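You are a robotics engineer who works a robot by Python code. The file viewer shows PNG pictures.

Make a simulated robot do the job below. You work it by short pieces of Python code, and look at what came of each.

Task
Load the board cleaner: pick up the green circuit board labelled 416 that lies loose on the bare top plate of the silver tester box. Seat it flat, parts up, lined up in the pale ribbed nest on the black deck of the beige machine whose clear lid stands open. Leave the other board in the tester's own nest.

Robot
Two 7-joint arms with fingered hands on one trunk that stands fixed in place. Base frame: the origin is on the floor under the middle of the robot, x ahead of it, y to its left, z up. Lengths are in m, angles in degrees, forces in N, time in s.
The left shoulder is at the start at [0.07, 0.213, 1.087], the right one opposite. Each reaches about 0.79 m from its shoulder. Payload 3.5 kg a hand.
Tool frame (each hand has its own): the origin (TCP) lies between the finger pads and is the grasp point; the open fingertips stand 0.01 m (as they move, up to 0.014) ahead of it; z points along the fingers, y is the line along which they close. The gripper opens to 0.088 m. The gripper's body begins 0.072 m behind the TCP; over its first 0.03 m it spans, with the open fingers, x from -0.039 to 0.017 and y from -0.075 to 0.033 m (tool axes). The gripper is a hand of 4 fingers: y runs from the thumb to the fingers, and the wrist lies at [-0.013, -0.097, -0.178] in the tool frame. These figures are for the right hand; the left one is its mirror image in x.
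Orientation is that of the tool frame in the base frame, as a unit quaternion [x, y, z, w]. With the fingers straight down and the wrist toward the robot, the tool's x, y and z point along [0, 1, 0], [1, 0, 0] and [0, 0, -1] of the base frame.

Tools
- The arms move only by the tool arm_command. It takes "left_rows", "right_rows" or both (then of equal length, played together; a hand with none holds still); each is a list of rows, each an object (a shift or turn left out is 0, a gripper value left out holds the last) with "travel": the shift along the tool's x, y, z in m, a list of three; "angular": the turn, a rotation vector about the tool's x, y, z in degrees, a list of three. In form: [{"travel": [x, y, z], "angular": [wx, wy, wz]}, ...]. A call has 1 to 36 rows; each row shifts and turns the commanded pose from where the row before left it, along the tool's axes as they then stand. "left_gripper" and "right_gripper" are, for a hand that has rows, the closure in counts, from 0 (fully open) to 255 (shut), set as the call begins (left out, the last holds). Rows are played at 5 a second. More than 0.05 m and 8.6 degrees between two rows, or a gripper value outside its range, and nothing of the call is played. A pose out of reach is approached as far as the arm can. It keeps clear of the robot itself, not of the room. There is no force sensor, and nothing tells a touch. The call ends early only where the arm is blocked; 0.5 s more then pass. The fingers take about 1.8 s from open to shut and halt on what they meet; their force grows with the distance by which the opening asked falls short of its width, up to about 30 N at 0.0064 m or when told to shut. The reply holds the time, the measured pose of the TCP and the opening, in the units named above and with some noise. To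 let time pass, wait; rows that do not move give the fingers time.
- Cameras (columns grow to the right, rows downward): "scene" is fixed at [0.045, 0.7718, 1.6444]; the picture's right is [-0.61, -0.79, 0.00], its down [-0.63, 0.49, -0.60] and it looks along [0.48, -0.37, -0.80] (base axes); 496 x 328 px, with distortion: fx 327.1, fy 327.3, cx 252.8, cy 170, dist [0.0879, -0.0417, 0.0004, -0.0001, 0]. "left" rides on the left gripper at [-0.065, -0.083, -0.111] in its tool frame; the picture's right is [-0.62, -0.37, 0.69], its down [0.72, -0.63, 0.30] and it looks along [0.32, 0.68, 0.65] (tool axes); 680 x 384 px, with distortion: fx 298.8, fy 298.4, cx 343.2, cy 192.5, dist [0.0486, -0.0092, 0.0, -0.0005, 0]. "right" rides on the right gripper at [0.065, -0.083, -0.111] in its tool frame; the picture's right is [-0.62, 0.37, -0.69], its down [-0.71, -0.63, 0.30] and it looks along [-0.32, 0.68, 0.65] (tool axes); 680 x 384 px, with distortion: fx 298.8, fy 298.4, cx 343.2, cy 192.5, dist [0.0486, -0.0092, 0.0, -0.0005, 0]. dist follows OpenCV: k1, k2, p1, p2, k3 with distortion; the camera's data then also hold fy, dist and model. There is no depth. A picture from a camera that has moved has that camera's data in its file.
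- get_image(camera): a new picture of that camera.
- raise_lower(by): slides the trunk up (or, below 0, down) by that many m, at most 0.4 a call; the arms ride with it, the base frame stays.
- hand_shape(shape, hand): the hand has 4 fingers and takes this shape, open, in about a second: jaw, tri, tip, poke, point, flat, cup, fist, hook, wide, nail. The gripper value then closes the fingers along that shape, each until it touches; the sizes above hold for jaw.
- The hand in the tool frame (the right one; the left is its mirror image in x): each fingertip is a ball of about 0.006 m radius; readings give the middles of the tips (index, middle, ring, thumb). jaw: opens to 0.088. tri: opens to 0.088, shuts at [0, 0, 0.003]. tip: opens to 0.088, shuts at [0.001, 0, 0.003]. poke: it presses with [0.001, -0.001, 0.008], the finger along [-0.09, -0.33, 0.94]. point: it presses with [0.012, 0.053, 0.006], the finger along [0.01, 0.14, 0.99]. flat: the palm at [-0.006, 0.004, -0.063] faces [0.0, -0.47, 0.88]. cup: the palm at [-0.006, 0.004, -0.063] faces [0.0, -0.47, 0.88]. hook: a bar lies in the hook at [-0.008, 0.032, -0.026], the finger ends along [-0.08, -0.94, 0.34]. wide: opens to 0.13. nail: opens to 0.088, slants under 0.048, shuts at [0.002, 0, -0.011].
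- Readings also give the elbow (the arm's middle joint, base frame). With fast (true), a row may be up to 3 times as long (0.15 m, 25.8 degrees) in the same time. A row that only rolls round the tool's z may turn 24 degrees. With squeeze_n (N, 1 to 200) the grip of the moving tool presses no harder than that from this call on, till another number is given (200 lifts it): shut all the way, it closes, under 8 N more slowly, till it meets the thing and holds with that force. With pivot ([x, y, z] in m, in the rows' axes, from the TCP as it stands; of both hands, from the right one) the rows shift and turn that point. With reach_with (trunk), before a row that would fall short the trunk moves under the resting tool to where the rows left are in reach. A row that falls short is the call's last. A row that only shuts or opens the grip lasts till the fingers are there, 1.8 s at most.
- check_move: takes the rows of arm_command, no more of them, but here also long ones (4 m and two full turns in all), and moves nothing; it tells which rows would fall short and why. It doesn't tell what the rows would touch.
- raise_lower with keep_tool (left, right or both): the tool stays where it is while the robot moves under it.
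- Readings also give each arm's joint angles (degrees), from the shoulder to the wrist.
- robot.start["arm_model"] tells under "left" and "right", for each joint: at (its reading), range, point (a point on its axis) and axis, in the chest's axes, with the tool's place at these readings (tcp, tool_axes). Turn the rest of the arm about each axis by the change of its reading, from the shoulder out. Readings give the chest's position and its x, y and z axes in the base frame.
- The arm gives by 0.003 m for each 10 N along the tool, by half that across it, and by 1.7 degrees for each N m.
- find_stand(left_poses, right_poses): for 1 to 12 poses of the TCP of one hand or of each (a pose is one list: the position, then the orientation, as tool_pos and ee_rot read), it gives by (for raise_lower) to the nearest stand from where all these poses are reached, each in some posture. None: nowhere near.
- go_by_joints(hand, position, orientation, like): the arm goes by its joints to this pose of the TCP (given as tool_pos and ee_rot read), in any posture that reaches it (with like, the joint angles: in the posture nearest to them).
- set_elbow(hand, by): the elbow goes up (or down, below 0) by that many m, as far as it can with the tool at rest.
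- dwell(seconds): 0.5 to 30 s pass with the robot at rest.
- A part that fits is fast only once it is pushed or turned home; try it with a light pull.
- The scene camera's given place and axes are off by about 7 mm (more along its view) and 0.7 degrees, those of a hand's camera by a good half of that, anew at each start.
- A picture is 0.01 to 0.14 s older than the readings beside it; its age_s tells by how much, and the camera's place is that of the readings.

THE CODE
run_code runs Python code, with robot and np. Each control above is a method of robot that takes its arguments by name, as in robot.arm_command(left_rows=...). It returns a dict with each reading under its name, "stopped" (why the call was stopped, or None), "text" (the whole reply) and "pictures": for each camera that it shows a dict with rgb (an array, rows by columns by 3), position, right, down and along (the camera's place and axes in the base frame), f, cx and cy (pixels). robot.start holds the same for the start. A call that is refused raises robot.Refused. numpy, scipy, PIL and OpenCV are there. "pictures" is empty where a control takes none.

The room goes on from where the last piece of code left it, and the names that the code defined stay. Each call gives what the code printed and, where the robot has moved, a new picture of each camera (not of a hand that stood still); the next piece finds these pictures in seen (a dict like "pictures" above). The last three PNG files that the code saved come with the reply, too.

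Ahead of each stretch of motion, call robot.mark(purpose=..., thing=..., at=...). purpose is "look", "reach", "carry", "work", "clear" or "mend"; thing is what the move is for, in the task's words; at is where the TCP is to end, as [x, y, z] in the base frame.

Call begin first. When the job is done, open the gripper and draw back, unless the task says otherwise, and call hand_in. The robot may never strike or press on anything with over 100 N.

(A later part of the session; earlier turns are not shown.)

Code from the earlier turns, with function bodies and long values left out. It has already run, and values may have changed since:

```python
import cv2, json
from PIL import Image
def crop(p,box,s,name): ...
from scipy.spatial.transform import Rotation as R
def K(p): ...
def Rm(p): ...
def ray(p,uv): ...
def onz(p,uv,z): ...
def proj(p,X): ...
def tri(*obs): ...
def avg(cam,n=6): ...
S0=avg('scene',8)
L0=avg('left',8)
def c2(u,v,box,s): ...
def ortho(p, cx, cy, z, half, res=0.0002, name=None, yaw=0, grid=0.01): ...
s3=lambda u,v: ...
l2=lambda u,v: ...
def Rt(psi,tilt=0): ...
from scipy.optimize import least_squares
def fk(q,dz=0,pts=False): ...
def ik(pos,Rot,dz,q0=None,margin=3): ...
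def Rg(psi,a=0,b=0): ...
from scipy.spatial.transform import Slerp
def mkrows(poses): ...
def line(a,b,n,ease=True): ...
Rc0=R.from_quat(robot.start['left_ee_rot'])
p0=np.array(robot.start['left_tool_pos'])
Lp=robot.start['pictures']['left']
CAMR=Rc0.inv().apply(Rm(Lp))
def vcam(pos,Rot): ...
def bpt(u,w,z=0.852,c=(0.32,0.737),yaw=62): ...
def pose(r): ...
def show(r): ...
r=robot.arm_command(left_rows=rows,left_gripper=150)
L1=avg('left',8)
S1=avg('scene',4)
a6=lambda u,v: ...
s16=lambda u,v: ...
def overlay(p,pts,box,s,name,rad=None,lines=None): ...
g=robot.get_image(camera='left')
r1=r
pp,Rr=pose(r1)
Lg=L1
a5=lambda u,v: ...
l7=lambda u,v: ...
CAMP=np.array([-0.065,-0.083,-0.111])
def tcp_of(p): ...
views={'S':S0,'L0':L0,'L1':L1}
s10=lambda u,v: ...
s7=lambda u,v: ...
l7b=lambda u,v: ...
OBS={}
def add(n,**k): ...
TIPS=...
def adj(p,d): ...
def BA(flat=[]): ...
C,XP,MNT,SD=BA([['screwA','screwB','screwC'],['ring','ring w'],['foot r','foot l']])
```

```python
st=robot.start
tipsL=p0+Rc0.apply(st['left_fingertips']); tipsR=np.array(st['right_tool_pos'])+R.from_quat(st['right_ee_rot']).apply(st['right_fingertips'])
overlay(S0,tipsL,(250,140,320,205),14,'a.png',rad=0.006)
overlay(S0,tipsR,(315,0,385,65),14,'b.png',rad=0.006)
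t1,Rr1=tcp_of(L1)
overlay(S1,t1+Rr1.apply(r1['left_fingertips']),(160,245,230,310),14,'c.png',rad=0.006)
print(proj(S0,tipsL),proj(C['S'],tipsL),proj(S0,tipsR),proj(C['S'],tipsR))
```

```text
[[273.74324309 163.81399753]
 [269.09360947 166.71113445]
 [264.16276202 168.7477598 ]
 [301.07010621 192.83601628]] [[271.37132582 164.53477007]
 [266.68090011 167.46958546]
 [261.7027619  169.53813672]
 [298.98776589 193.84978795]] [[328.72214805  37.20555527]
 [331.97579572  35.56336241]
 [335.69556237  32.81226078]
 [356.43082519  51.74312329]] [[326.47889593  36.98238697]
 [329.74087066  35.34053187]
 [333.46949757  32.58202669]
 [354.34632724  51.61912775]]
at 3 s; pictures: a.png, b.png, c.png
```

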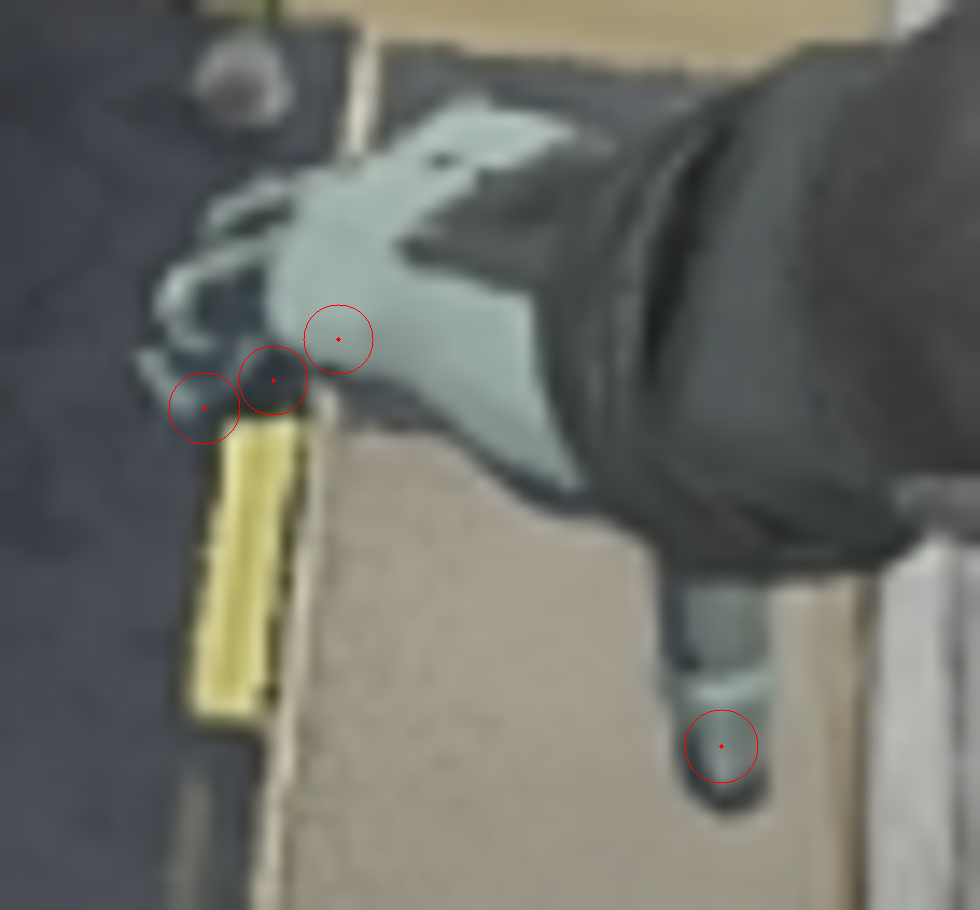

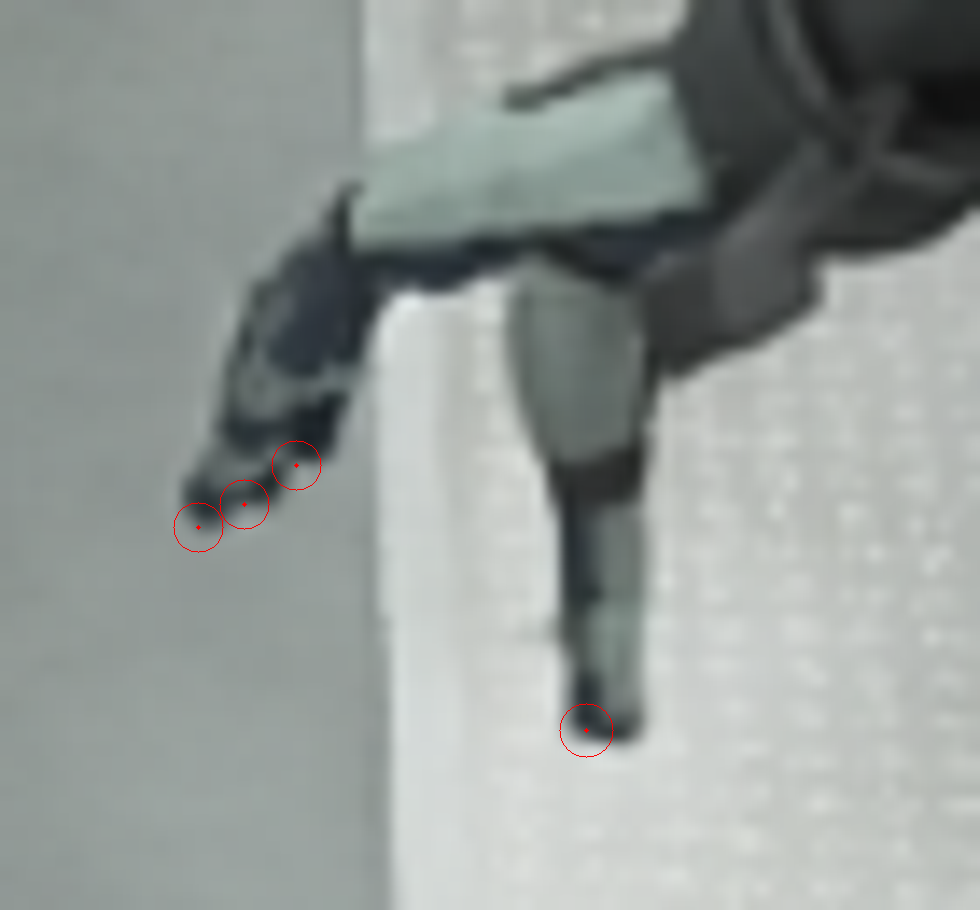

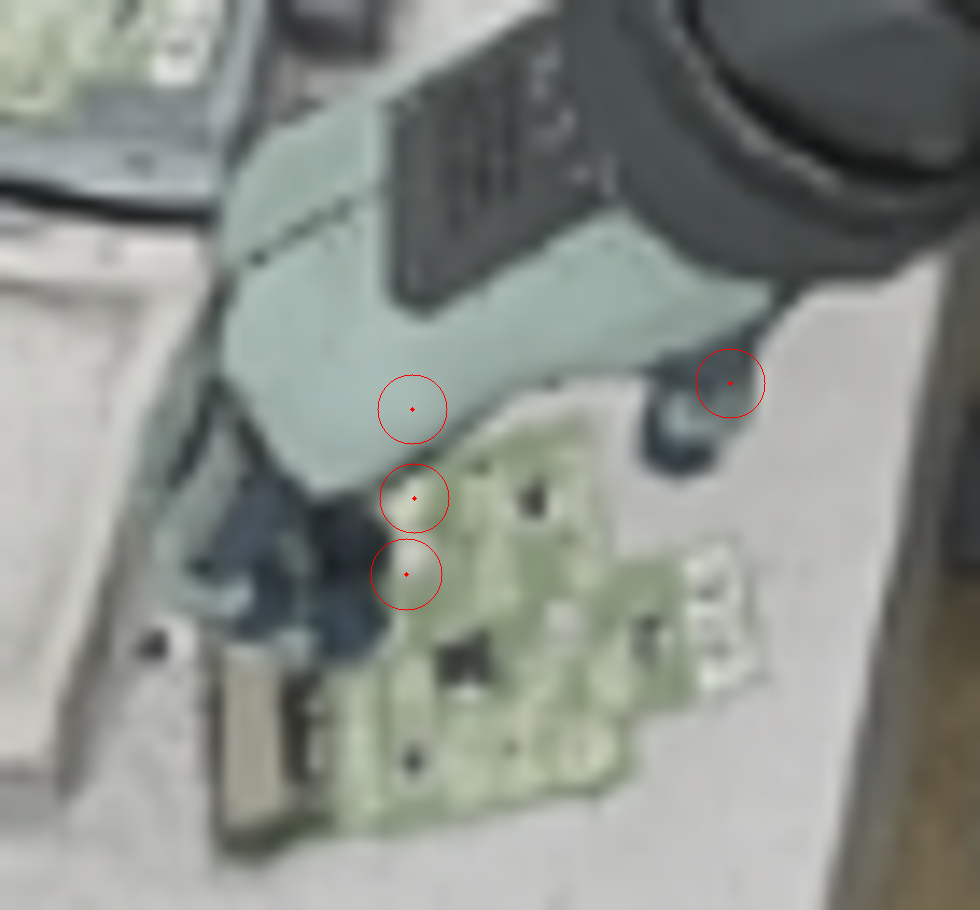

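```python
rd=robot.dwell(seconds=0.5); show(rd)
g=robot.get_image(camera='left')['pictures']['left']; print(tcp_of(g)[0],g['position'],L1['position'])
print([robot.get_image(camera='left')['pictures']['left']['position'] for i in range(3)])
```

```text
t 3.4 stopped None pos [0.3144 0.7111 0.9307] psi 61.93 z [-0.121  0.065 -0.99 ] w 0.0365 
 tips [[-0.0052, 0.0242, 0.002], [0.0091, 0.0243, 0.0029], [0.0228, 0.0253, -0.0003], [-0.0005, -0.025, 0.002]] 
 q [137.5, 25.2, -71.7, 93.2, -24.3, -5.9, 13.2] elbow [0.2485, 0.3647, 1.2695] chest [0.0107, 0.0117, 1.0894] right [0.562, 0.0514, 1.1093]
[0.31597926 0.70888495 0.92931043] [0.3473 0.598  1.0301] [0.3466 0.5972 1.0312]
[array([0.3473, 0.598 , 1.0301]), array([0.3473, 0.598 , 1.0301]), array([0.3473, 0.598 , 1.0301])]
at 3 s; pictures: scene
```

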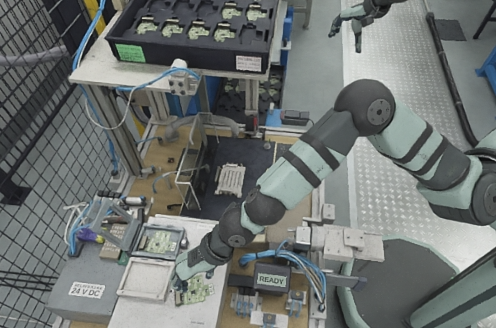

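```python
L1b=avg('left',6)
print(R.from_matrix(Rm(L1b)@Rm(L1).T).as_rotvec(degrees=True))
ga=cv2.cvtColor(L1['rgb'],cv2.COLOR_RGB2GRAY);gb=cv2.cvtColor(L1b['rgb'],cv2.COLOR_RGB2GRAY)
pts=np.array([OBS[n]['L1'] for n in OBS if 'L1' in OBS[n]],np.float32)
q,stt,_=cv2.calcOpticalFlowPyrLK(ga,gb,pts,None); print((q-pts).round(2))
for rr,Lx in((st,Lp),(r1,L1),(rd,L1b)):
    pp,Rr=pose(rr); print(Rr.inv().apply(Lx['position']-pp).round(4),Rr.inv().apply(Rm(Lx)).round(4).tolist())
Rp=st['pictures']['right'];Rr=R.from_quat(st['right_ee_rot']);print(Rr.inv().apply(Rp['position']-st['right_tool_pos']).round(4))
```

```text
[ 0.21761499 -0.11589571 -0.04160488]
[[-0.21 -0.35]
 [-0.12 -0.23]
 [-0.23 -0.31]
 [-0.18 -0.36]
 [-0.28 -0.28]
 [-0.29 -0.36]
 [-0.24 -0.36]
 [-0.27 -0.42]
 [-0.19 -0.25]
 [ 0.19 -0.39]
 [ 0.09 -0.64]
 [ 0.03 -0.15]
 [-0.12 -0.46]
 [-0.12 -0.34]]
[-0.066  -0.0839 -0.1118] [[-0.6193, -0.3697, 0.6927], [0.715, -0.63, 0.3031], [0.3243, 0.683, 0.6545]]
[-0.0674 -0.0849 -0.111 ] [[-0.6204, -0.3682, 0.6924], [0.714, -0.6305, 0.3044], [0.3245, 0.6834, 0.6541]]
[-0.0678 -0.0843 -0.1098] [[-0.6193, -0.3683, 0.6935], [0.7146, -0.6304, 0.3033], [0.3254, 0.6833, 0.6535]]
[ 0.0644 -0.0844 -0.1129]
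at 3 s; pictures: none, as the robot has not moved
```

```python
t1m=(t1+pose(rd)[0])/2; tips1=t1m+Rr1.apply(r1['left_fingertips'])
STIPS=[(tipsL[3],c2(724,765,(250,140),14)),(tipsR[3],c2(606,712,(315,0),14)),(tipsR[0],c2(210,503,(315,0),14)),(tips1[3],c2(680,435,(160,245),14)),(tips1[2],c2(350,625,(160,245),14))]
def BA(flat=[],sp=.0008):
    names=list(OBS); vs=[v for v in views if v!='S']
    X0=np.array([tri(*[(views[v],uv) for v,uv in OBS[n].items()])[0] for n in names])
    tc=vcam(np.zeros(3),R.identity())
    def cams(x):
        C={'S':adj(S0,x[:6])}
        for i,v in enumerate(vs): C[v]=adj(views[v],x[6:12]+x[12+6*i:18+6*i])
        return C
    k=12+6*len(vs)
    def f(x):
        C=cams(x);X=x[k:].reshape(-1,3);res=[]
        for v in views:
            ii=[i for i,n in enumerate(names) if v in OBS[n]]
            if ii: res.append(((proj(C[v],X[ii])-np.array([OBS[names[i]][v] for i in ii]))/0.5).ravel())
        res.append(((proj(adj(tc,x[6:12]),np.array([t[0] for t in TIPS]))-np.array([t[1] for t in TIPS]))/2.5).ravel())
        res.append(((proj(C['S'],np.array([t[0] for t in STIPS]))-np.array([t[1] for t in STIPS]))/0.8).ravel())
        res.append(x[:6]/np.array([.004,.004,.01,.008,.008,.008])); res.append(x[6:12]/np.array([.0025,.0025,.0035,.0045,.0045,.0045]))
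        res.append(x[12:k]/np.tile([sp]*3+[.0025]*3,len(vs)))
        for grp in flat:
            z=X[[names.index(n) for n in grp],2]; res.append((z-z.mean())/0.0003)
        return np.concatenate(res)
    s=least_squares(f,np.r_[np.zeros(k),X0.ravel()],x_scale=0.001,loss='soft_l1',f_scale=2)
    cov=np.linalg.inv(s.jac.T@s.jac); sd=np.sqrt(np.diag(cov))
    print('cost',s.cost,'scene',(s.x[:6]*1000).round(1),'mount',(s.x[6:12]*1000).round(1),'+-',(sd[6:12]*1000).round(1)); print((s.x[12:k]*1000).round(1).reshape(-1,6))
    return cams(s.x),dict(zip(names,s.x[k:].reshape(-1,3))),s.x[6:12],dict(zip(names,sd[k:].reshape(-1,3)))
FL=[['screwA','screwB','screwC'],['ring','ring w'],['foot r','foot l']]
C,XP,MNT,SD=BA(FL)
for n in XP: print(n,XP[n].round(4),(SD[n]*1000).round(1))
b16=lambda u,v:c2(u,v,(355,183),16)
zb=XP['ring'][2]
base=onz(C['L1'],b16(748,362),zb); print('conn base corner',base)
for h in(0.008,0.010,0.012):
    print(h,[onz(C['L1'],b16(*u),zb+h).round(4) for u in[(622,312),(503,158),(138,683),(258,845)]])
```

```text
cost 20.82089383429868 scene [ 1.1 -2.4 15.8  1.8 -3.1  4.5] mount [ 0.1  0.2 -1.1  5.   0.8  2.5] +- [0.8 0.9 1.1 3.7 3.6 3. ]
[[-0.2  0.4  0.2  1.7  0.8  0.8]
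 [ 0.2 -0.3 -0.2 -0.1 -0.4  0.2]]
screwA [0.3509 0.7669 0.8608] [1.  1.4 1.8]
screwB [0.3791 0.7385 0.8609] [1.  1.3 1.8]
chip [0.3172 0.7286 0.8611] [0.9 1.3 2. ]
chip s [0.3085 0.7429 0.8619] [1.  1.4 1.9]
chip w [0.3327 0.7067 0.862 ] [0.9 1.3 2.1]
chip t [0.3027 0.7033 0.8615] [0.9 1.2 2. ]
ring w [0.3478 0.7249 0.8606] [0.9 1.2 1.8]
ring [0.2943 0.721  0.8606] [1.  1.2 1.8]
screwC [0.4149 0.7027 0.8609] [1.1 1.1 1.8]
ochip [0.4702 0.7387 0.8661] [1.7 1.5 2.1]
ochip2 [0.4671 0.7554 0.8663] [1.6 1.6 2.1]
knob [0.4269 0.6866 0.8842] [1.3 1.2 2. ]
hole [0.4175 0.7306 0.8753] [1.3 1.5 2. ]
hole2 [0.4068 0.7413 0.8755] [1.8 3.6 3.7]
yellow bl [0.482  0.3888 0.7681] [3.2 1.4 5.4]
nest corner [0.5883 0.3799 0.7716] [4.3 1.7 5.3]
foot r [0.5111 0.4605 0.771 ] [2.4 1.2 3.6]
foot l [0.5641 0.5108 0.771 ] [2.9 1.3 3.6]
cyl screw [0.6761 0.5249 1.1283] [2.6 1.4 1.6]
cyl screw2 [0.6537 0.516  1.106 ] [2.5 1.3 1.6]
fixture hole [0.2818 0.4248 0.8516] [1.2 1.1 4.2]
lid tip L [0.5225 0.5904 0.8058] [2.3 1.4 3. ]
lid tip R [0.7018 0.4077 0.8085] [4.8 1.7 4.5]
conn base corner [0.34038727 0.74938684 0.86057459]
0.008 [array([0.341 , 0.7504, 0.8686]), array([0.3463, 0.7608, 0.8686]), array([0.3155, 0.7746, 0.8686]), array([0.3108, 0.763 , 0.8686])]
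0.01 [array([0.3411, 0.7485, 0.8706]), array([0.3463, 0.7587, 0.8706]), array([0.3159, 0.7725, 0.8706]), array([0.3113, 0.761 , 0.8706])]
0.012 [array([0.3412, 0.7466, 0.8726]), array([0.3463, 0.7567, 0.8726]), array([0.3163, 0.7703, 0.8726]), array([0.3117, 0.7589, 0.8726])]
at 3 s; pictures: none, as the robot has not moved
```

```python
def bez(ctrl,ra,rb,n):
    s=np.linspace(0,1,n+1); s=0.5*s+0.5*(0.5-0.5*np.cos(np.pi*s))
    sl=Slerp([0,1],R.concatenate([ra,rb])); out=[]
    for t in s:
        P=[np.array(c,float) for c in ctrl]
        while len(P)>1: P=[a*(1-t)+b*t for a,b in zip(P[:-1],P[1:])]
        out.append((P[0],sl(min(t,1))))
    return out
pm=(pose(r1)[0]+pose(rd)[0])/2; Rmm=R.concatenate([pose(r1)[1],pose(rd)[1]]).mean()
T2=(np.array([0.3285,0.760,0.897]),Rg(65.5,0,8))
path=bez([pm,[0.327,0.757,0.925],T2[0]],Rmm,T2[1],6)
robot.mark(purpose='reach',thing='green circuit board labelled 416',at=[float(v) for v in T2[0]])
r2=robot.arm_command(left_rows=mkrows(path),left_gripper=180); show(r2)
L2=avg('left',8); S2=avg('scene',4); print(tcp_of(L2)[0])
crop(L2,(320,170,540,384),5,'a.png'); crop(L2,(330,0,680,200),3,'b.png')
```

```text
t 5.6 stopped None pos [0.3294 0.7581 0.897 ] psi 65.48 z [-0.125  0.054 -0.991] w 0.0278 
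 tips [[-0.0047, 0.0183, 0.003], [0.0085, 0.0196, 0.0029], [0.022, 0.02, -0.0003], [-0.0004, -0.0194, 0.0016]] 
 q [131.2, 35.1, -65.8, 77.5, -20.1, -10.8, 18.8] elbow [0.2488, 0.4026, 1.227] chest [0.0107, 0.0118, 1.0894] right [0.5619, 0.0513, 1.1093]
[0.33027769 0.75639475 0.89752093]
at 6 s; pictures: scene, left, a.png, b.png
```

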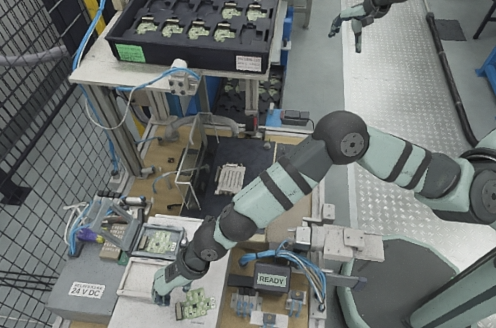

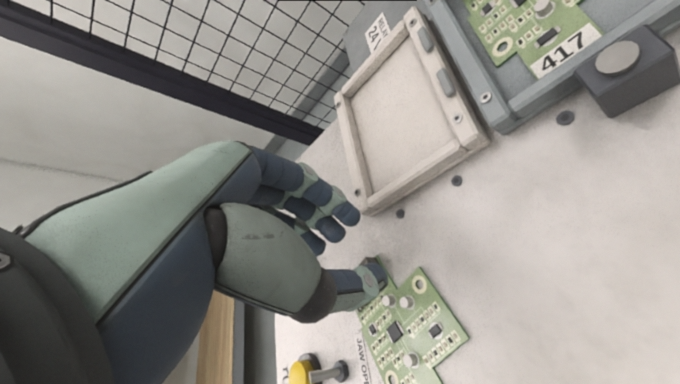

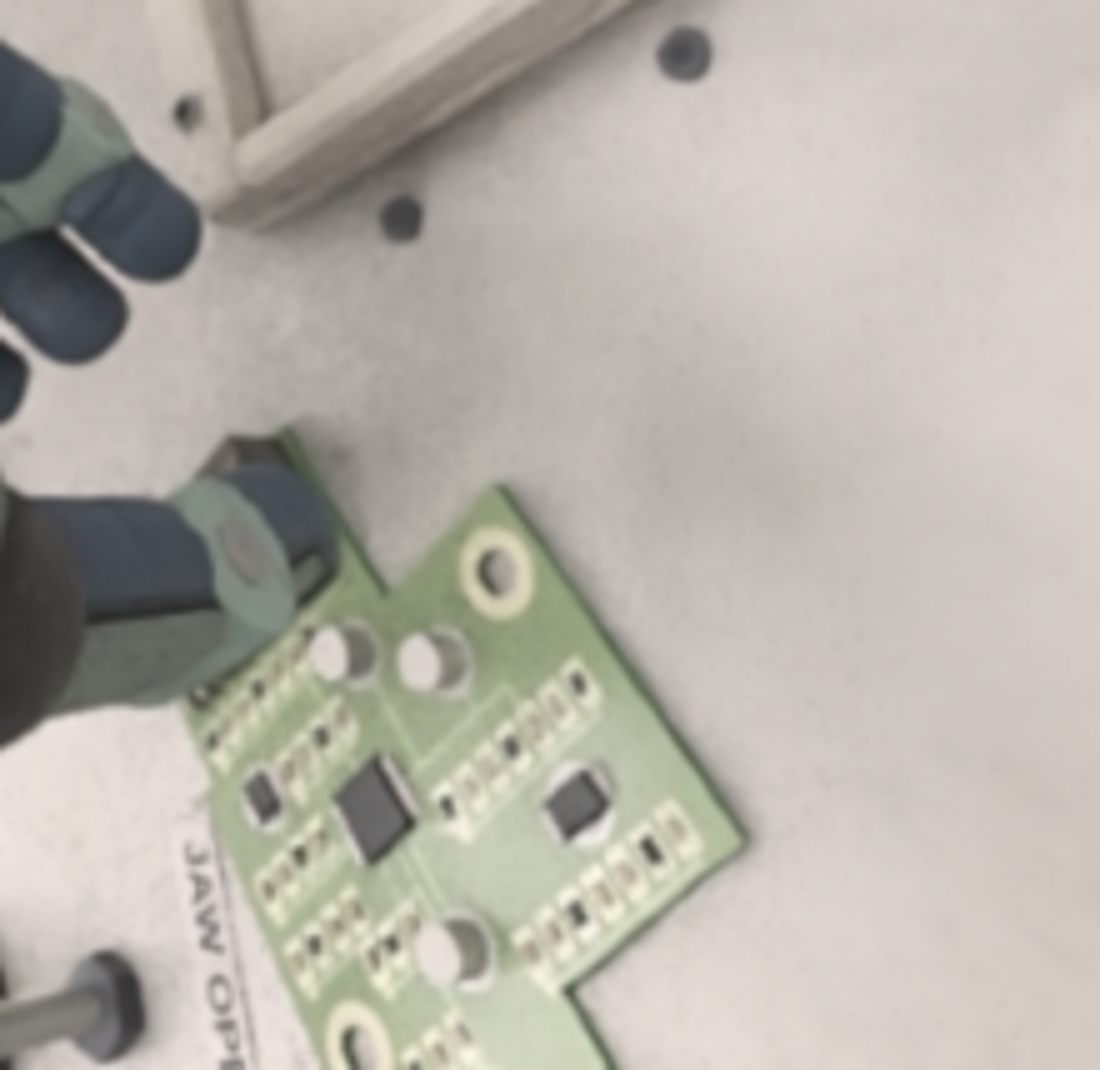

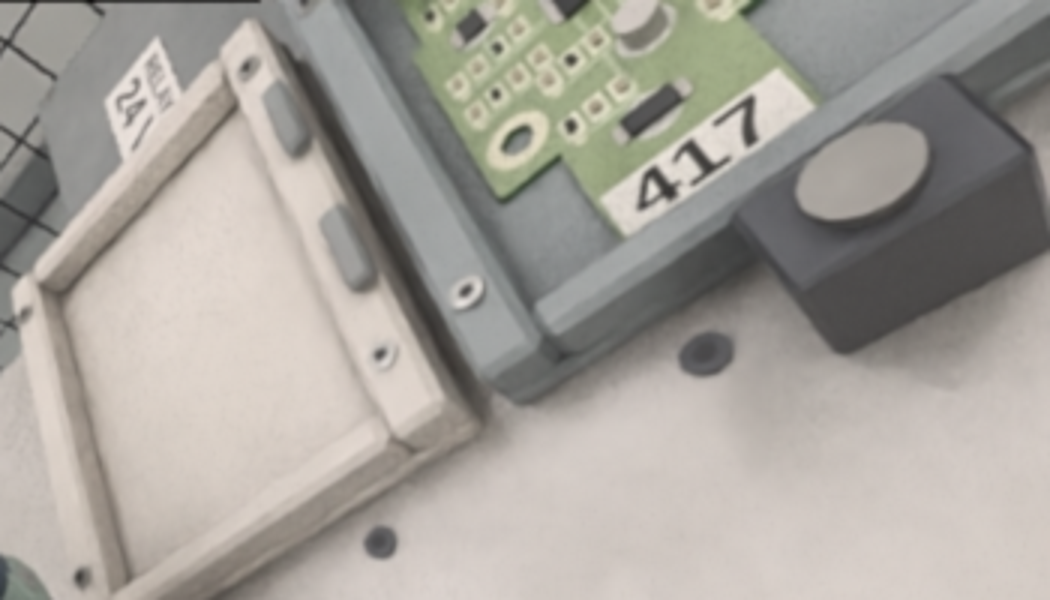

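```python
views['L2']=L2
d5=lambda u,v:c2(u,v,(320,170),5); d3=lambda u,v:c2(u,v,(330,0),3)
for n,a in [('screwA',(401,218)),('screwB',(684,54)),('chip',(374,810)),('chip s',(263,797)),('chip w',(577,803)),('ring w',(497,573))]: add(n,L2=d5(*a))
for n,a in [('screwC',(706,354)),('knob',(862,172)),('hole',(467,292)),('hole2',(382,354)),('ochip2',(471,26))]: add(n,L2=d3(*a))
for n,a,b in [('capA',(450,432),(332,654)),('capB',(535,409),(419,661)),('capC',(567,653),(438,953)),('r1',(687,396),(579,683)),('r2',(570,540),(447,806)),('r3',(762,514),(652,850)),('r4',(693,591),(577,914)),('r5',(331,561),(212,741)),('r6',(426,631),(301,856)),('r7',(445,705),(314,946)),
              ('wing1',(604,248),(498,484)),('wing2',(847,483),(745,838)),('in1',(498,375),(386,596)),('in2',(692,659),(565,988)),('fhole',(159,151),(188,113)),('connTop',(340,262),(229,435)),('bcorner',(392,258),(288,427))]: add(n,L1=a6(*a),L2=d5(*b))
TIPS+= [(r2['left_fingertips'][0],d5(147,230)),(r2['left_fingertips'][1],d5(73,312))]
FL[1]=['ring','ring w','wing1','wing2','in1','in2']
C,XP,MNT,SD=BA(FL)
for n in XP: print(n,XP[n].round(4),(SD[n]*1000).round(1))
zb=XP['ring'][2]
base=onz(C['L1'],b16(748,362),zb); print('conn base corner',base)
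for h in(0.008,0.010,0.012):
    print(h,[onz(C['L1'],b16(*u),zb+h).round(4) for u in[(622,312),(503,158),(138,683),(258,845)]])
def tcp_adj(p): # TCP in the fitted frame from a fitted camera
    M=R.from_rotvec(MNT[3:]).inv().as_matrix()@Rm(p); q=dict(p); q['right'],q['down'],q['along']=M; q['position']=p['position']-M.T@MNT[:3]; return tcp_of(q)
print(tcp_adj(C['L2'])[0],tcp_adj(C['L1'])[0])
```

```text
cost 860.4019120528725 scene [ 4.6 -5.2 18.   4.1  1.1  6. ] mount [ 0.2  1.4  1.6 -0.6 -0.2 -2.5] +- [0.8 0.8 1.4 3.6 3.7 3.5]
[[  -0.     0.6   -0.3    3.4    0.9    4.4]
 [ -46.9    1.7    0.2   -7.6 -169.5  -44.5]
 [   4.6   -4.4    0.5    1.7    8.2    1.1]]
screwA [0.3537 0.7699 0.8572] [1.4 1.7 2.5]
screwB [0.3818 0.7413 0.8573] [1.4 1.5 2.5]
chip [0.3105 0.7238 0.8867] [1.4 1.5 2.7]
chip s [0.3021 0.7377 0.8843] [1.5 1.5 2.7]
chip w [0.3236 0.706  0.8882] [1.3 1.2 2.5]
chip t [0.2948 0.7033 0.8861] [1.3 1.2 2.9]
ring w [0.3378 0.7145 0.8953] [1.3 1.5 2.7]
ring [0.2908 0.7143 0.895 ] [1.4 1.5 2.8]
screwC [0.4175 0.7053 0.8573] [1.5 1.2 2.5]
ochip [0.4727 0.7367 0.8665] [2.2 1.6 2.8]
ochip2 [0.4678 0.7544 0.8657] [2.  1.6 2.7]
knob [0.4291 0.6885 0.8814] [1.6 1.2 2.4]
hole [0.4206 0.7335 0.8709] [1.7 1.9 2.9]
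hole2 [0.4176 0.7637 0.8471] [2.4 4.4 6.3]
yellow bl [0.4826 0.389  0.7673] [3.5 1.6 5.6]
nest corner [0.5903 0.3797 0.7689] [4.7 1.9 5.7]
foot r [0.5121 0.4605 0.7698] [2.8 1.4 3.9]
foot l [0.5652 0.5106 0.7698] [3.2 1.5 3.9]
cyl screw [0.6769 0.5246 1.1268] [2.7 1.4 1.9]
cyl screw2 [0.6544 0.5157 1.1044] [2.7 1.3 1.8]
fixture hole [0.2824 0.4252 0.8546] [1.3 1.2 4.4]
lid tip L [0.5235 0.5899 0.8049] [2.6 1.5 3.4]
lid tip R [0.7048 0.4073 0.8055] [5.2 1.9 4.8]
capA [0.324  0.726  0.8968] [1.4 1.7 2.8]
capB [0.3287 0.7171 0.8975] [1.3 1.5 2.7]
capC [0.3046 0.7137 0.8864] [1.4 1.4 2.7]
r1 [0.3337 0.7057 0.8942] [1.3 1.4 2.8]
r2 [0.3164 0.7158 0.8888] [1.4 1.5 2.7]
r3 [0.3236 0.7004 0.8865] [1.3 1.3 2.8]
r4 [0.3143 0.7053 0.8839] [1.4 1.4 2.8]
r5 [0.3058 0.7411 0.8902] [1.5 1.8 2.8]
r6 [0.3014 0.73   0.8862] [1.4 1.6 2.8]
r7 [0.2939 0.7276 0.8832] [1.5 1.5 2.7]
wing1 [0.3442 0.7166 0.8955] [1.3 1.6 2.8]
wing2 [0.332  0.6911 0.895 ] [1.4 1.2 2.8]
in1 [0.3306 0.7237 0.8953] [1.3 1.6 2.7]
in2 [0.315  0.6987 0.8949] [1.5 1.3 2.8]
fhole [0.3545 0.8186 0.8532] [1.5 3.7 4. ]
connTop [0.3383 0.7361 0.9065] [1.7 3.4 3.9]
bcorner [0.3404 0.7339 0.9024] [1.4 2.4 3.2]
conn base corner [0.33410834 0.73370934 0.8950078 ]
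0.008 [array([0.3348, 0.7349, 0.903 ]), array([0.3399, 0.7424, 0.903 ]), array([0.3144, 0.7545, 0.903 ]), array([0.3095, 0.7462, 0.903 ])]
0.01 [array([0.3347, 0.7335, 0.905 ]), array([0.3398, 0.741 , 0.905 ]), array([0.3146, 0.7529, 0.905 ]), array([0.3097, 0.7447, 0.905 ])]
0.012 [array([0.3346, 0.7322, 0.907 ]), array([0.3397, 0.7395, 0.907 ]), array([0.3148, 0.7513, 0.907 ]), array([0.31  , 0.7432, 0.907 ])]
[0.33521383 0.75598245 0.89546437] [0.30795728 0.7191104  0.94977064]
at 6 s; pictures: none, as the robot has not moved
```

```python
for n in OBS:
    if 'L2' in OBS[n] and 'L1' in OBS[n]:
        X,e=tri((L1,OBS[n]['L1']),(L2,OBS[n]['L2'])); print(n,X.round(4),round(e[0]*1000,2),np.round(OBS[n]['L1'],1),np.round(OBS[n]['L2'],1))
crop(S2,(160,260,230,320),14,'a.png')
ortho(L2,0.32,0.737,0.856,0.07,res=0.00014,name='b.png',yaw=151)
ortho(L1,0.32,0.737,0.856,0.07,res=0.00014,name='c.png',yaw=151)
```

```text
screwA [0.3514 0.7667 0.8624] 0.49 [389.2 187.2] [399.8 213.2]
screwB [0.3792 0.7401 0.8606] 0.6 [427.9 157.2] [456.4 180.4]
chip [0.3251 0.6966 0.9158] 7.51 [412.4 243.8] [394.4 331.6]
chip s [0.3193 0.7063 0.9155] 6.66 [393.8 248.2] [372.2 329. ]
chip w [0.3349 0.6832 0.9155] 8.94 [444.9 232.4] [435.  330.2]
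ring w [0.3462 0.6873 0.9251] 8.15 [430.2 203.2] [419.  284.2]
screwC [0.4164 0.7064 0.8561] 0.52 [493.  107.2] [565.  117.7]
ochip2 [0.4733 0.7637 0.8579] 0.42 [442.2  36. ] [486.7   8.3]
knob [0.4287 0.6897 0.88  ] 0.44 [509.4  66.6] [617.  57.]
hole [0.419  0.7346 0.8717] 0.54 [442.   96.2] [485.3  97. ]
hole2 [0.4076 0.7437 0.8738] 0.36 [424.2 112.2] [457.  117.7]
capA [0.3351 0.6978 0.9239] 7.02 [404.6 221.6] [386.  300.4]
capB [0.3387 0.6912 0.924 ] 7.67 [418.8 217.8] [403.4 301.8]
capC [0.3202 0.69   0.9136] 8.07 [424.1 258.4] [407.2 360.2]
r1 [0.3422 0.6834 0.9194] 8.84 [444.1 215.6] [435.4 306.2]
r2 [0.329  0.6913 0.9157] 8.11 [424.6 239.6] [409.  330.8]
r3 [0.335  0.679  0.9135] 9.38 [456.6 235.2] [450.  339.6]
r4 [0.3278 0.6831 0.9116] 8.85 [445.1 248.1] [435.  352.4]
r5 [0.3203 0.7113 0.9171] 6.24 [384.8 243.1] [362.  317.8]
r6 [0.3172 0.7029 0.9135] 7.01 [400.6 254.8] [379.8 340.8]
r7 [0.3114 0.7013 0.9106] 7.27 [403.8 267.1] [382.4 358.8]
wing1 [0.3514 0.6865 0.9288] 8.19 [430.2 190.9] [419.2 266.4]
wing2 [0.3386 0.6749 0.9121] 9.96 [470.8 230.1] [468.6 337.2]
in1 [0.3405 0.6949 0.9243] 7.33 [412.6 212.1] [396.8 288.8]
in2 [0.3226 0.6831 0.9095] 9.06 [444.9 259.4] [432.6 367.2]
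fhole [0.354  0.7933 0.8768] 0.29 [356.1 174.8] [357.2 192.2]
connTop [0.3463 0.7016 0.9358] 5.84 [386.2 193.2] [365.4 256.6]
bcorner [0.3475 0.7008 0.9319] 6.25 [394.9 192.6] [377.2 255. ]
at 6 s; pictures: a.png, b.png, c.png
```

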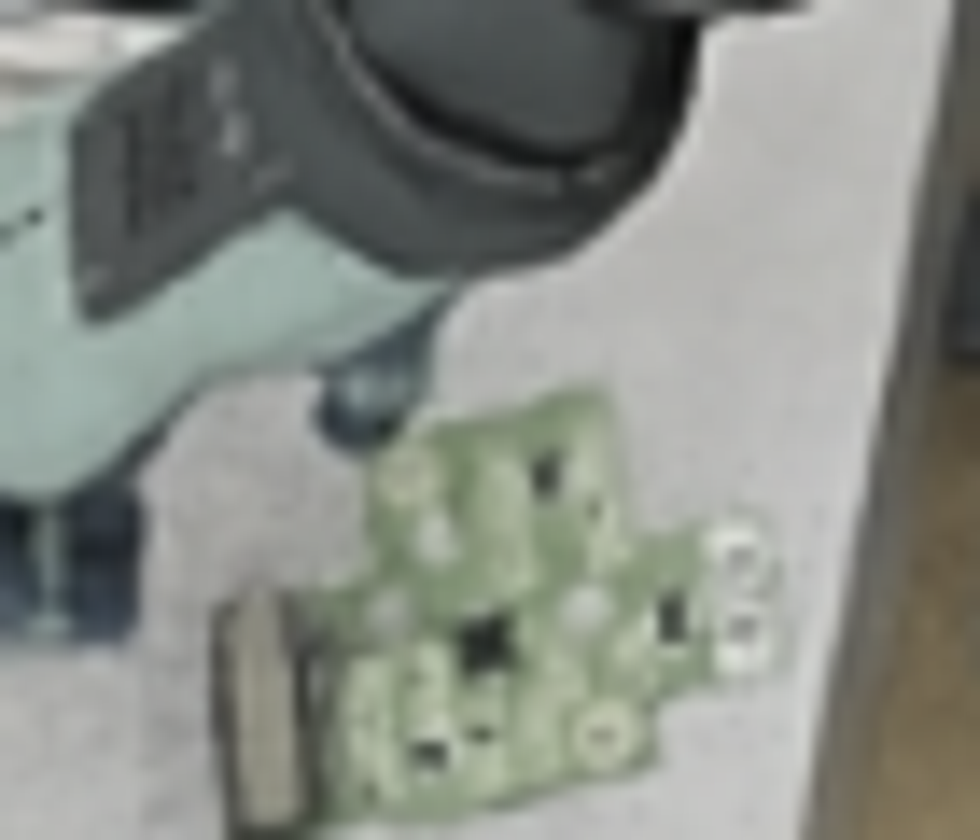

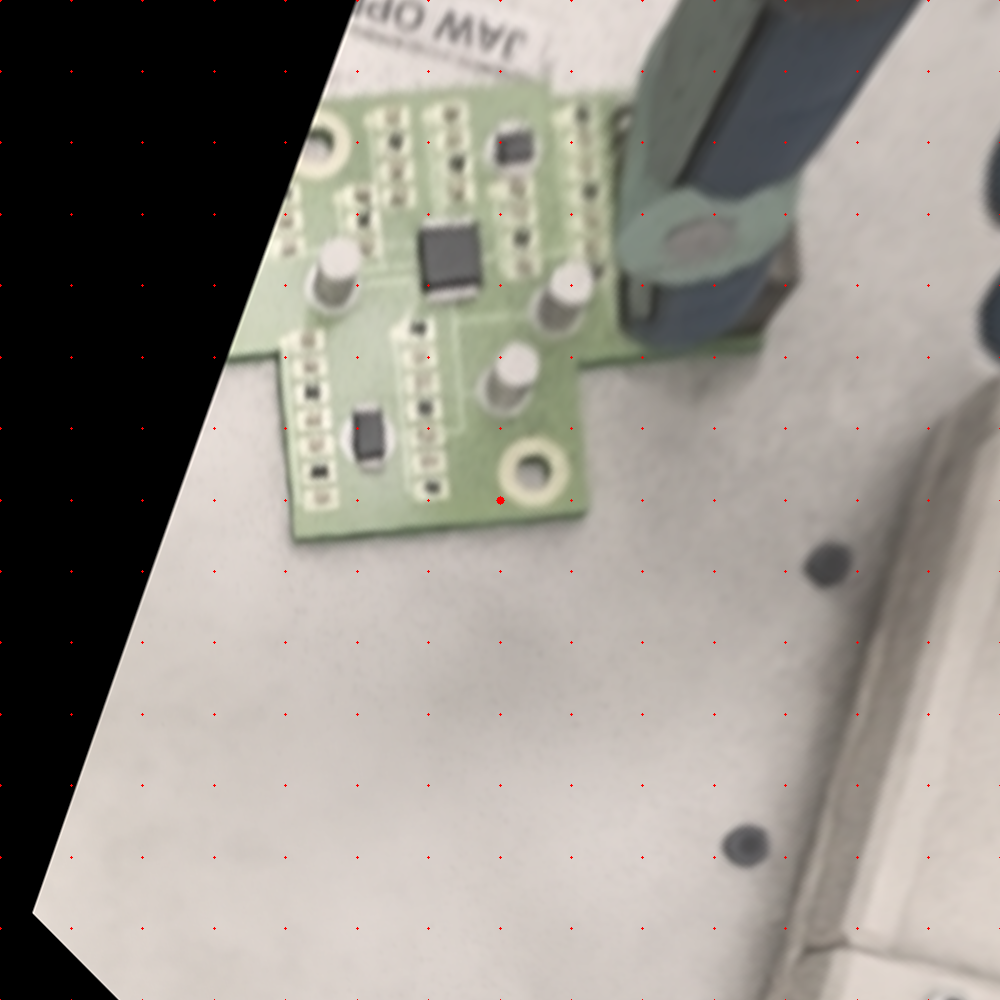

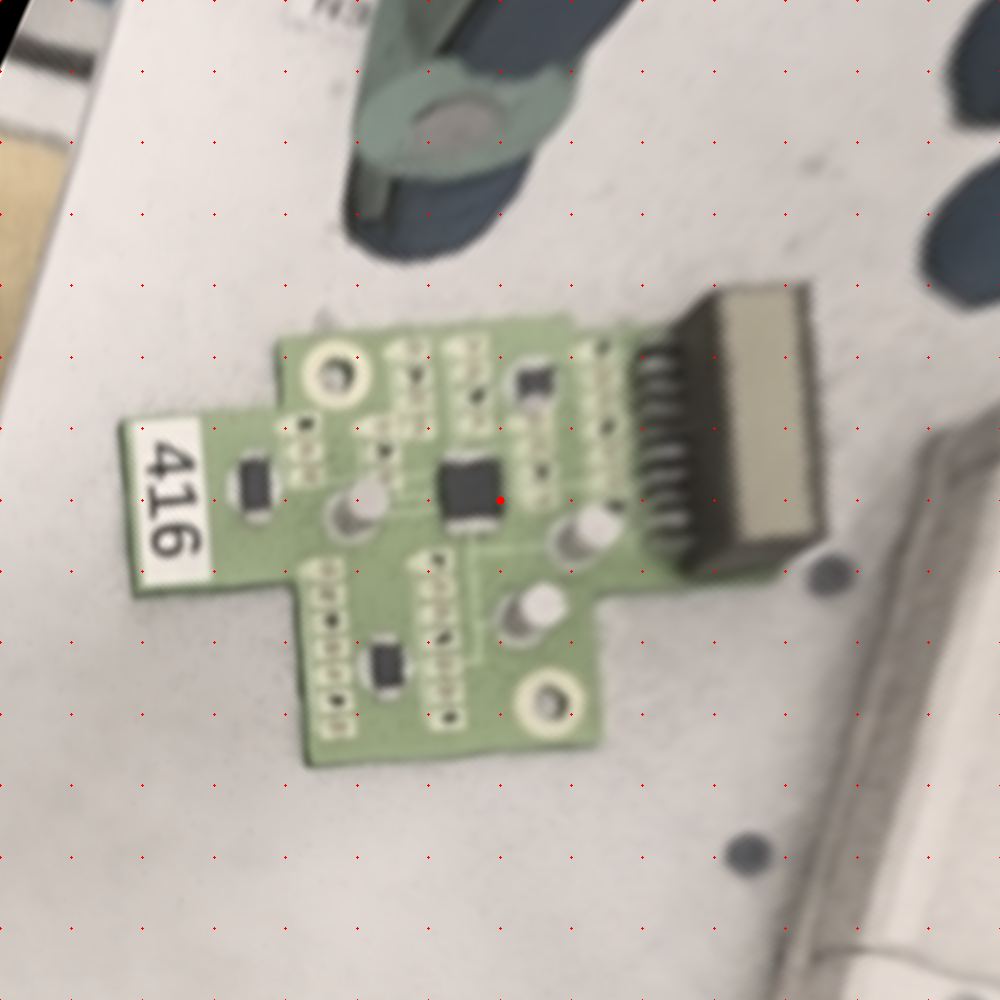

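```python
BN=['chip','chip s','chip w','ring w','capA','capB','capC','r1','r2','r3','r4','r5','r6','r7','wing1','wing2','in1','in2','connTop','bcorner']
B1={n:OBS[n]['L1'] for n in BN}; B2={n:OBS[n].pop('L2') for n in BN}
for n in BN:
    if len(OBS[n])<2: del OBS[n]
FL[1]=['ring','ring w']
C,XP,MNT,SD=BA(FL)
for n in XP: print(n,XP[n].round(4),(SD[n]*1000).round(1))
print(tcp_adj(C['L2'])[0],tcp_adj(C['L1'])[0])
L2b=avg('left',4)
ga=cv2.cvtColor(L2['rgb'],cv2.COLOR_RGB2GRAY);gb=cv2.cvtColor(L2b['rgb'],cv2.COLOR_RGB2GRAY)
pts=np.array([B2[n] for n in BN],np.float32)
q,stt,_=cv2.calcOpticalFlowPyrLK(ga,gb,pts,None); print('flow',(q-pts).mean(0))
zb=XP['ring'][2]
fl=['ring w','r1','r2','r3','r4','r5','r6','r7','wing1','wing2','in1','in2']
A1=np.array([onz(C['L1'],B1[n],zb) for n in fl])[:,:2];A2=np.array([onz(C['L2'],B2[n],zb) for n in fl])[:,:2]
M,_=cv2.estimateAffinePartial2D(A1*1000,A2*1000,method=cv2.LMEDS);print('scale',np.hypot(*M[:,0]),'rot',np.degrees(np.arctan2(M[1,0],M[0,0])),'shift',(A2-A1).mean(0), ((A1*1000)@M[:,:2].T+M[:,2]-A2*1000).round(2))
crop(S2,(130,230,250,328),8,'a.png'); crop(L2,(260,230,420,384),6,'b.png')
```

```text
cost 22.802004044344457 scene [ 1.5 -2.8 15.   2.3 -2.7  4.6] mount [ 0.3  0.  -1.5  5.2  0.6  2.3] +- [0.8 0.8 1.  3.5 3.4 2.9]
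[[-0.3  0.4  0.3  1.8  0.9  0.6]
 [-0.1 -0.2  0.2  0.4  0.2  0.1]
 [ 0.3 -0.2 -0.5 -0.5 -0.7  0.2]]
screwA [0.3507 0.7672 0.8606] [0.8 1.3 1.5]
screwB [0.3788 0.7389 0.8606] [0.8 1.1 1.5]
chip [0.317  0.7289 0.861 ] [0.8 1.3 1.8]
chip s [0.3082 0.7431 0.8617] [0.8 1.3 1.7]
chip w [0.3325 0.7069 0.8618] [0.8 1.2 1.9]
chip t [0.3024 0.7034 0.8613] [0.8 1.2 1.8]
ring w [0.3476 0.7251 0.8604] [0.8 1.2 1.6]
ring [0.294  0.7212 0.8604] [0.8 1.1 1.6]
screwC [0.4148 0.703  0.8606] [0.9 1.  1.5]
ochip [0.4702 0.739  0.8658] [1.5 1.5 1.9]
ochip2 [0.4671 0.7558 0.866 ] [1.4 1.5 1.8]
knob [0.4269 0.6867 0.884 ] [1.  1.  1.5]
hole [0.4175 0.7311 0.8749] [1.  1.3 1.8]
hole2 [0.4068 0.7412 0.8756] [1.1 2.  2.4]
yellow bl [0.4823 0.3885 0.7671] [3.1 1.3 5.2]
nest corner [0.5889 0.3797 0.7706] [4.1 1.6 5.1]
foot r [0.5114 0.4605 0.7702] [2.3 1.2 3.3]
foot l [0.5645 0.5109 0.7702] [2.7 1.3 3.3]
cyl screw [0.6766 0.5248 1.1284] [2.5 1.3 1.5]
cyl screw2 [0.6541 0.5159 1.106 ] [2.4 1.3 1.5]
fixture hole [0.2815 0.4246 0.8514] [1.1 1.  4.2]
lid tip L [0.5227 0.5906 0.8053] [2.1 1.4 2.8]
lid tip R [0.7026 0.4075 0.8076] [4.6 1.6 4.3]
fhole [0.3531 0.7964 0.8734] [0.9 4.5 3.8]
[0.33068158 0.75581897 0.89753046] [0.31581792 0.70867666 0.93066485]
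flow [-0.01831665  0.03371811]
scale 1.0014767553467265 rot 0.6912459123471578 shift [-0.02732645  0.01293596] [[ 0.25  0.46]
 [-0.1   0.21]
 [ 0.19 -0.19]
 [ 0.02  0.1 ]
 [-0.09  0.34]
 [-0.05 -0.26]
 [ 0.05  0.09]
 [ 0.11 -0.15]
 [-0.05 -0.06]
 [-0.59 -0.28]
 [ 0.24  0.27]
 [ 0.02 -0.53]]
at 6 s; pictures: a.png, b.png
```

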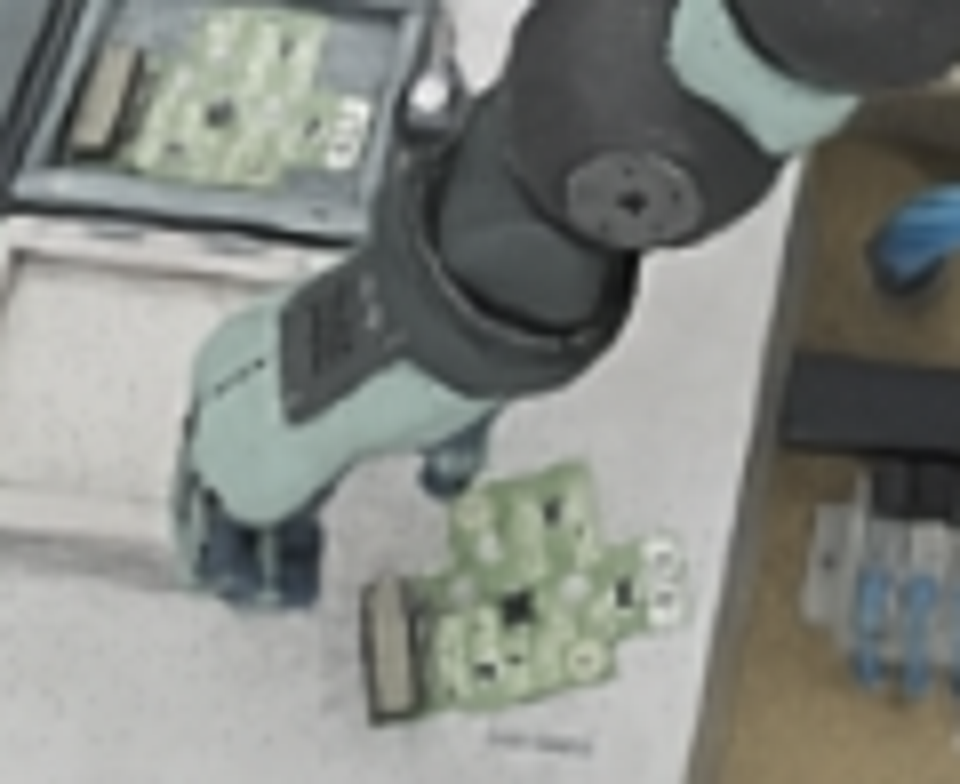

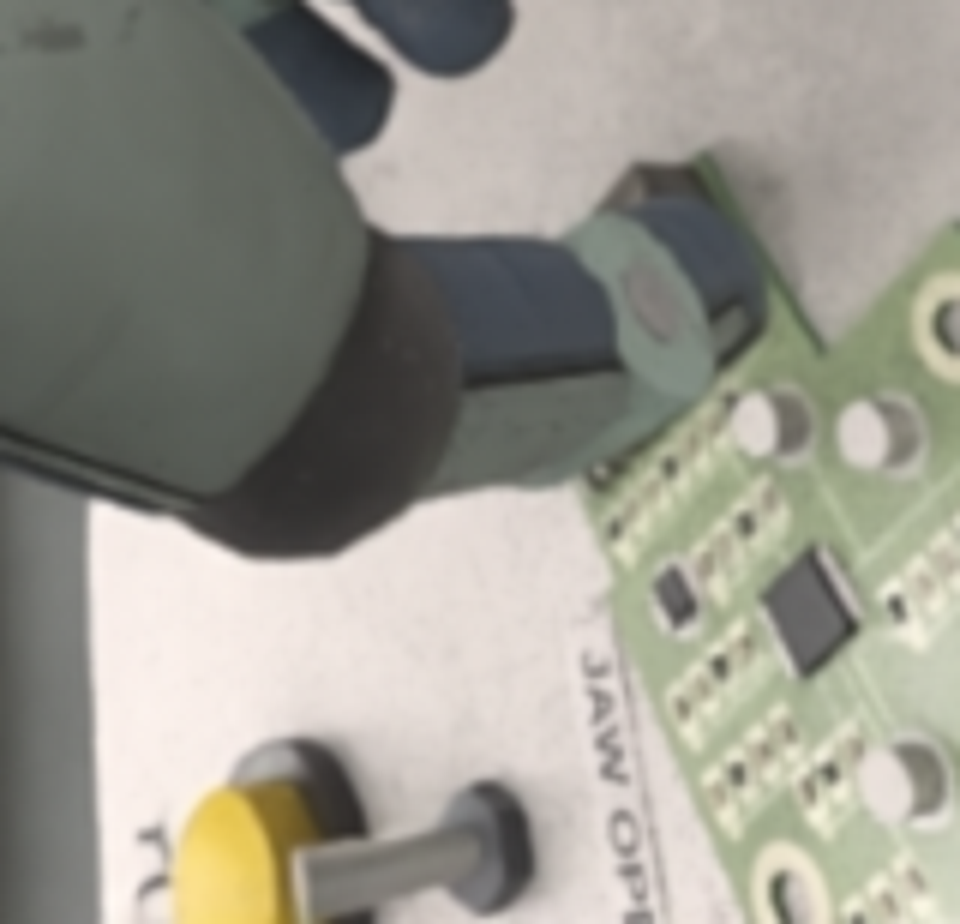

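```python
def rigid(A,B):
    a,b=A.mean(0),B.mean(0);H=(A-a).T@(B-b);th=np.arctan2(H[0,1]-H[1,0],H[0,0]+H[1,1]);Rr=R.from_euler('z',th);return Rr,np.r_[b,0]-Rr.apply(np.r_[a,0])
Rb,tb=rigid(A1,A2)
V1=dict(C['L1']);V1['position']=Rb.apply(V1['position'])+tb
for k in('right','down','along'):V1[k]=Rb.apply(V1[k])
for n in BN:
    X,e=tri((V1,B1[n]),(C['L2'],B2[n]));print(n,X.round(4),round(e[0]*1000,2))
e6=lambda u,v:c2(u,v,(260,230),6)
print('toggle base',onz(C['L2'],e6(490,848),0.861),'button base',onz(C['L2'],e6(295,795),0.861))
crop(L1,(290,300,400,384),8,'a.png')
ortho(V1,0.29,0.742,zb,0.06,res=0.00012,name='b.png',yaw=156)
s8=lambda u,v:c2(u,v,(130,230),8)
for h in(0.009,0.011):
    print(h,[onz(V1,b16(*u),zb+h).round(4) for u in[(622,312),(503,158),(138,683),(258,845)]],'scene',onz(C['S'],s8(391,645),zb+h))
```

```text
chip [0.2896 0.7415 0.8612] 0.02
chip s [0.2804 0.7568 0.8606] 0.01
chip w [0.3053 0.7206 0.8607] 0.0
ring w [0.3204 0.7376 0.8613] 0.15
capA [0.3023 0.7514 0.8645] 0.01
capB [0.3086 0.7401 0.8651] 0.08
capC [0.2848 0.7264 0.8647] 0.03
r1 [0.3153 0.7252 0.8603] 0.1
r2 [0.2957 0.7336 0.8607] 0.09
r3 [0.3063 0.7125 0.8605] 0.05
r4 [0.296  0.717  0.8605] 0.16
r5 [0.2805 0.7675 0.8601] 0.11
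r6 [0.2785 0.7489 0.8606] 0.02
r7 [0.2717 0.7431 0.8606] 0.07
wing1 [0.3285 0.7419 0.8601] 0.02
wing2 [0.3121 0.706  0.8587] 0.0
in1 [0.3105 0.7498 0.8612] 0.07
in2 [0.2892 0.7155 0.86  ] 0.21
connTop [0.3177 0.7751 0.8673] 0.27
bcorner [0.3201 0.7738 0.8596] 0.04
toggle base [0.24326418 0.76824335 0.861     ] button base [0.2239844  0.80000594 0.861     ]
0.009 [array([0.3132, 0.7629, 0.8694]), array([0.3183, 0.7732, 0.8694]), array([0.2875, 0.7867, 0.8694]), array([0.2829, 0.7751, 0.8694])] scene [0.30022594 0.77359692 0.86940047]
0.011 [array([0.3133, 0.761 , 0.8714]), array([0.3183, 0.7712, 0.8714]), array([0.2879, 0.7845, 0.8714]), array([0.2834, 0.773 , 0.8714])] scene [0.29957933 0.77357128 0.87140047]
at 6 s; pictures: a.png, b.png
```

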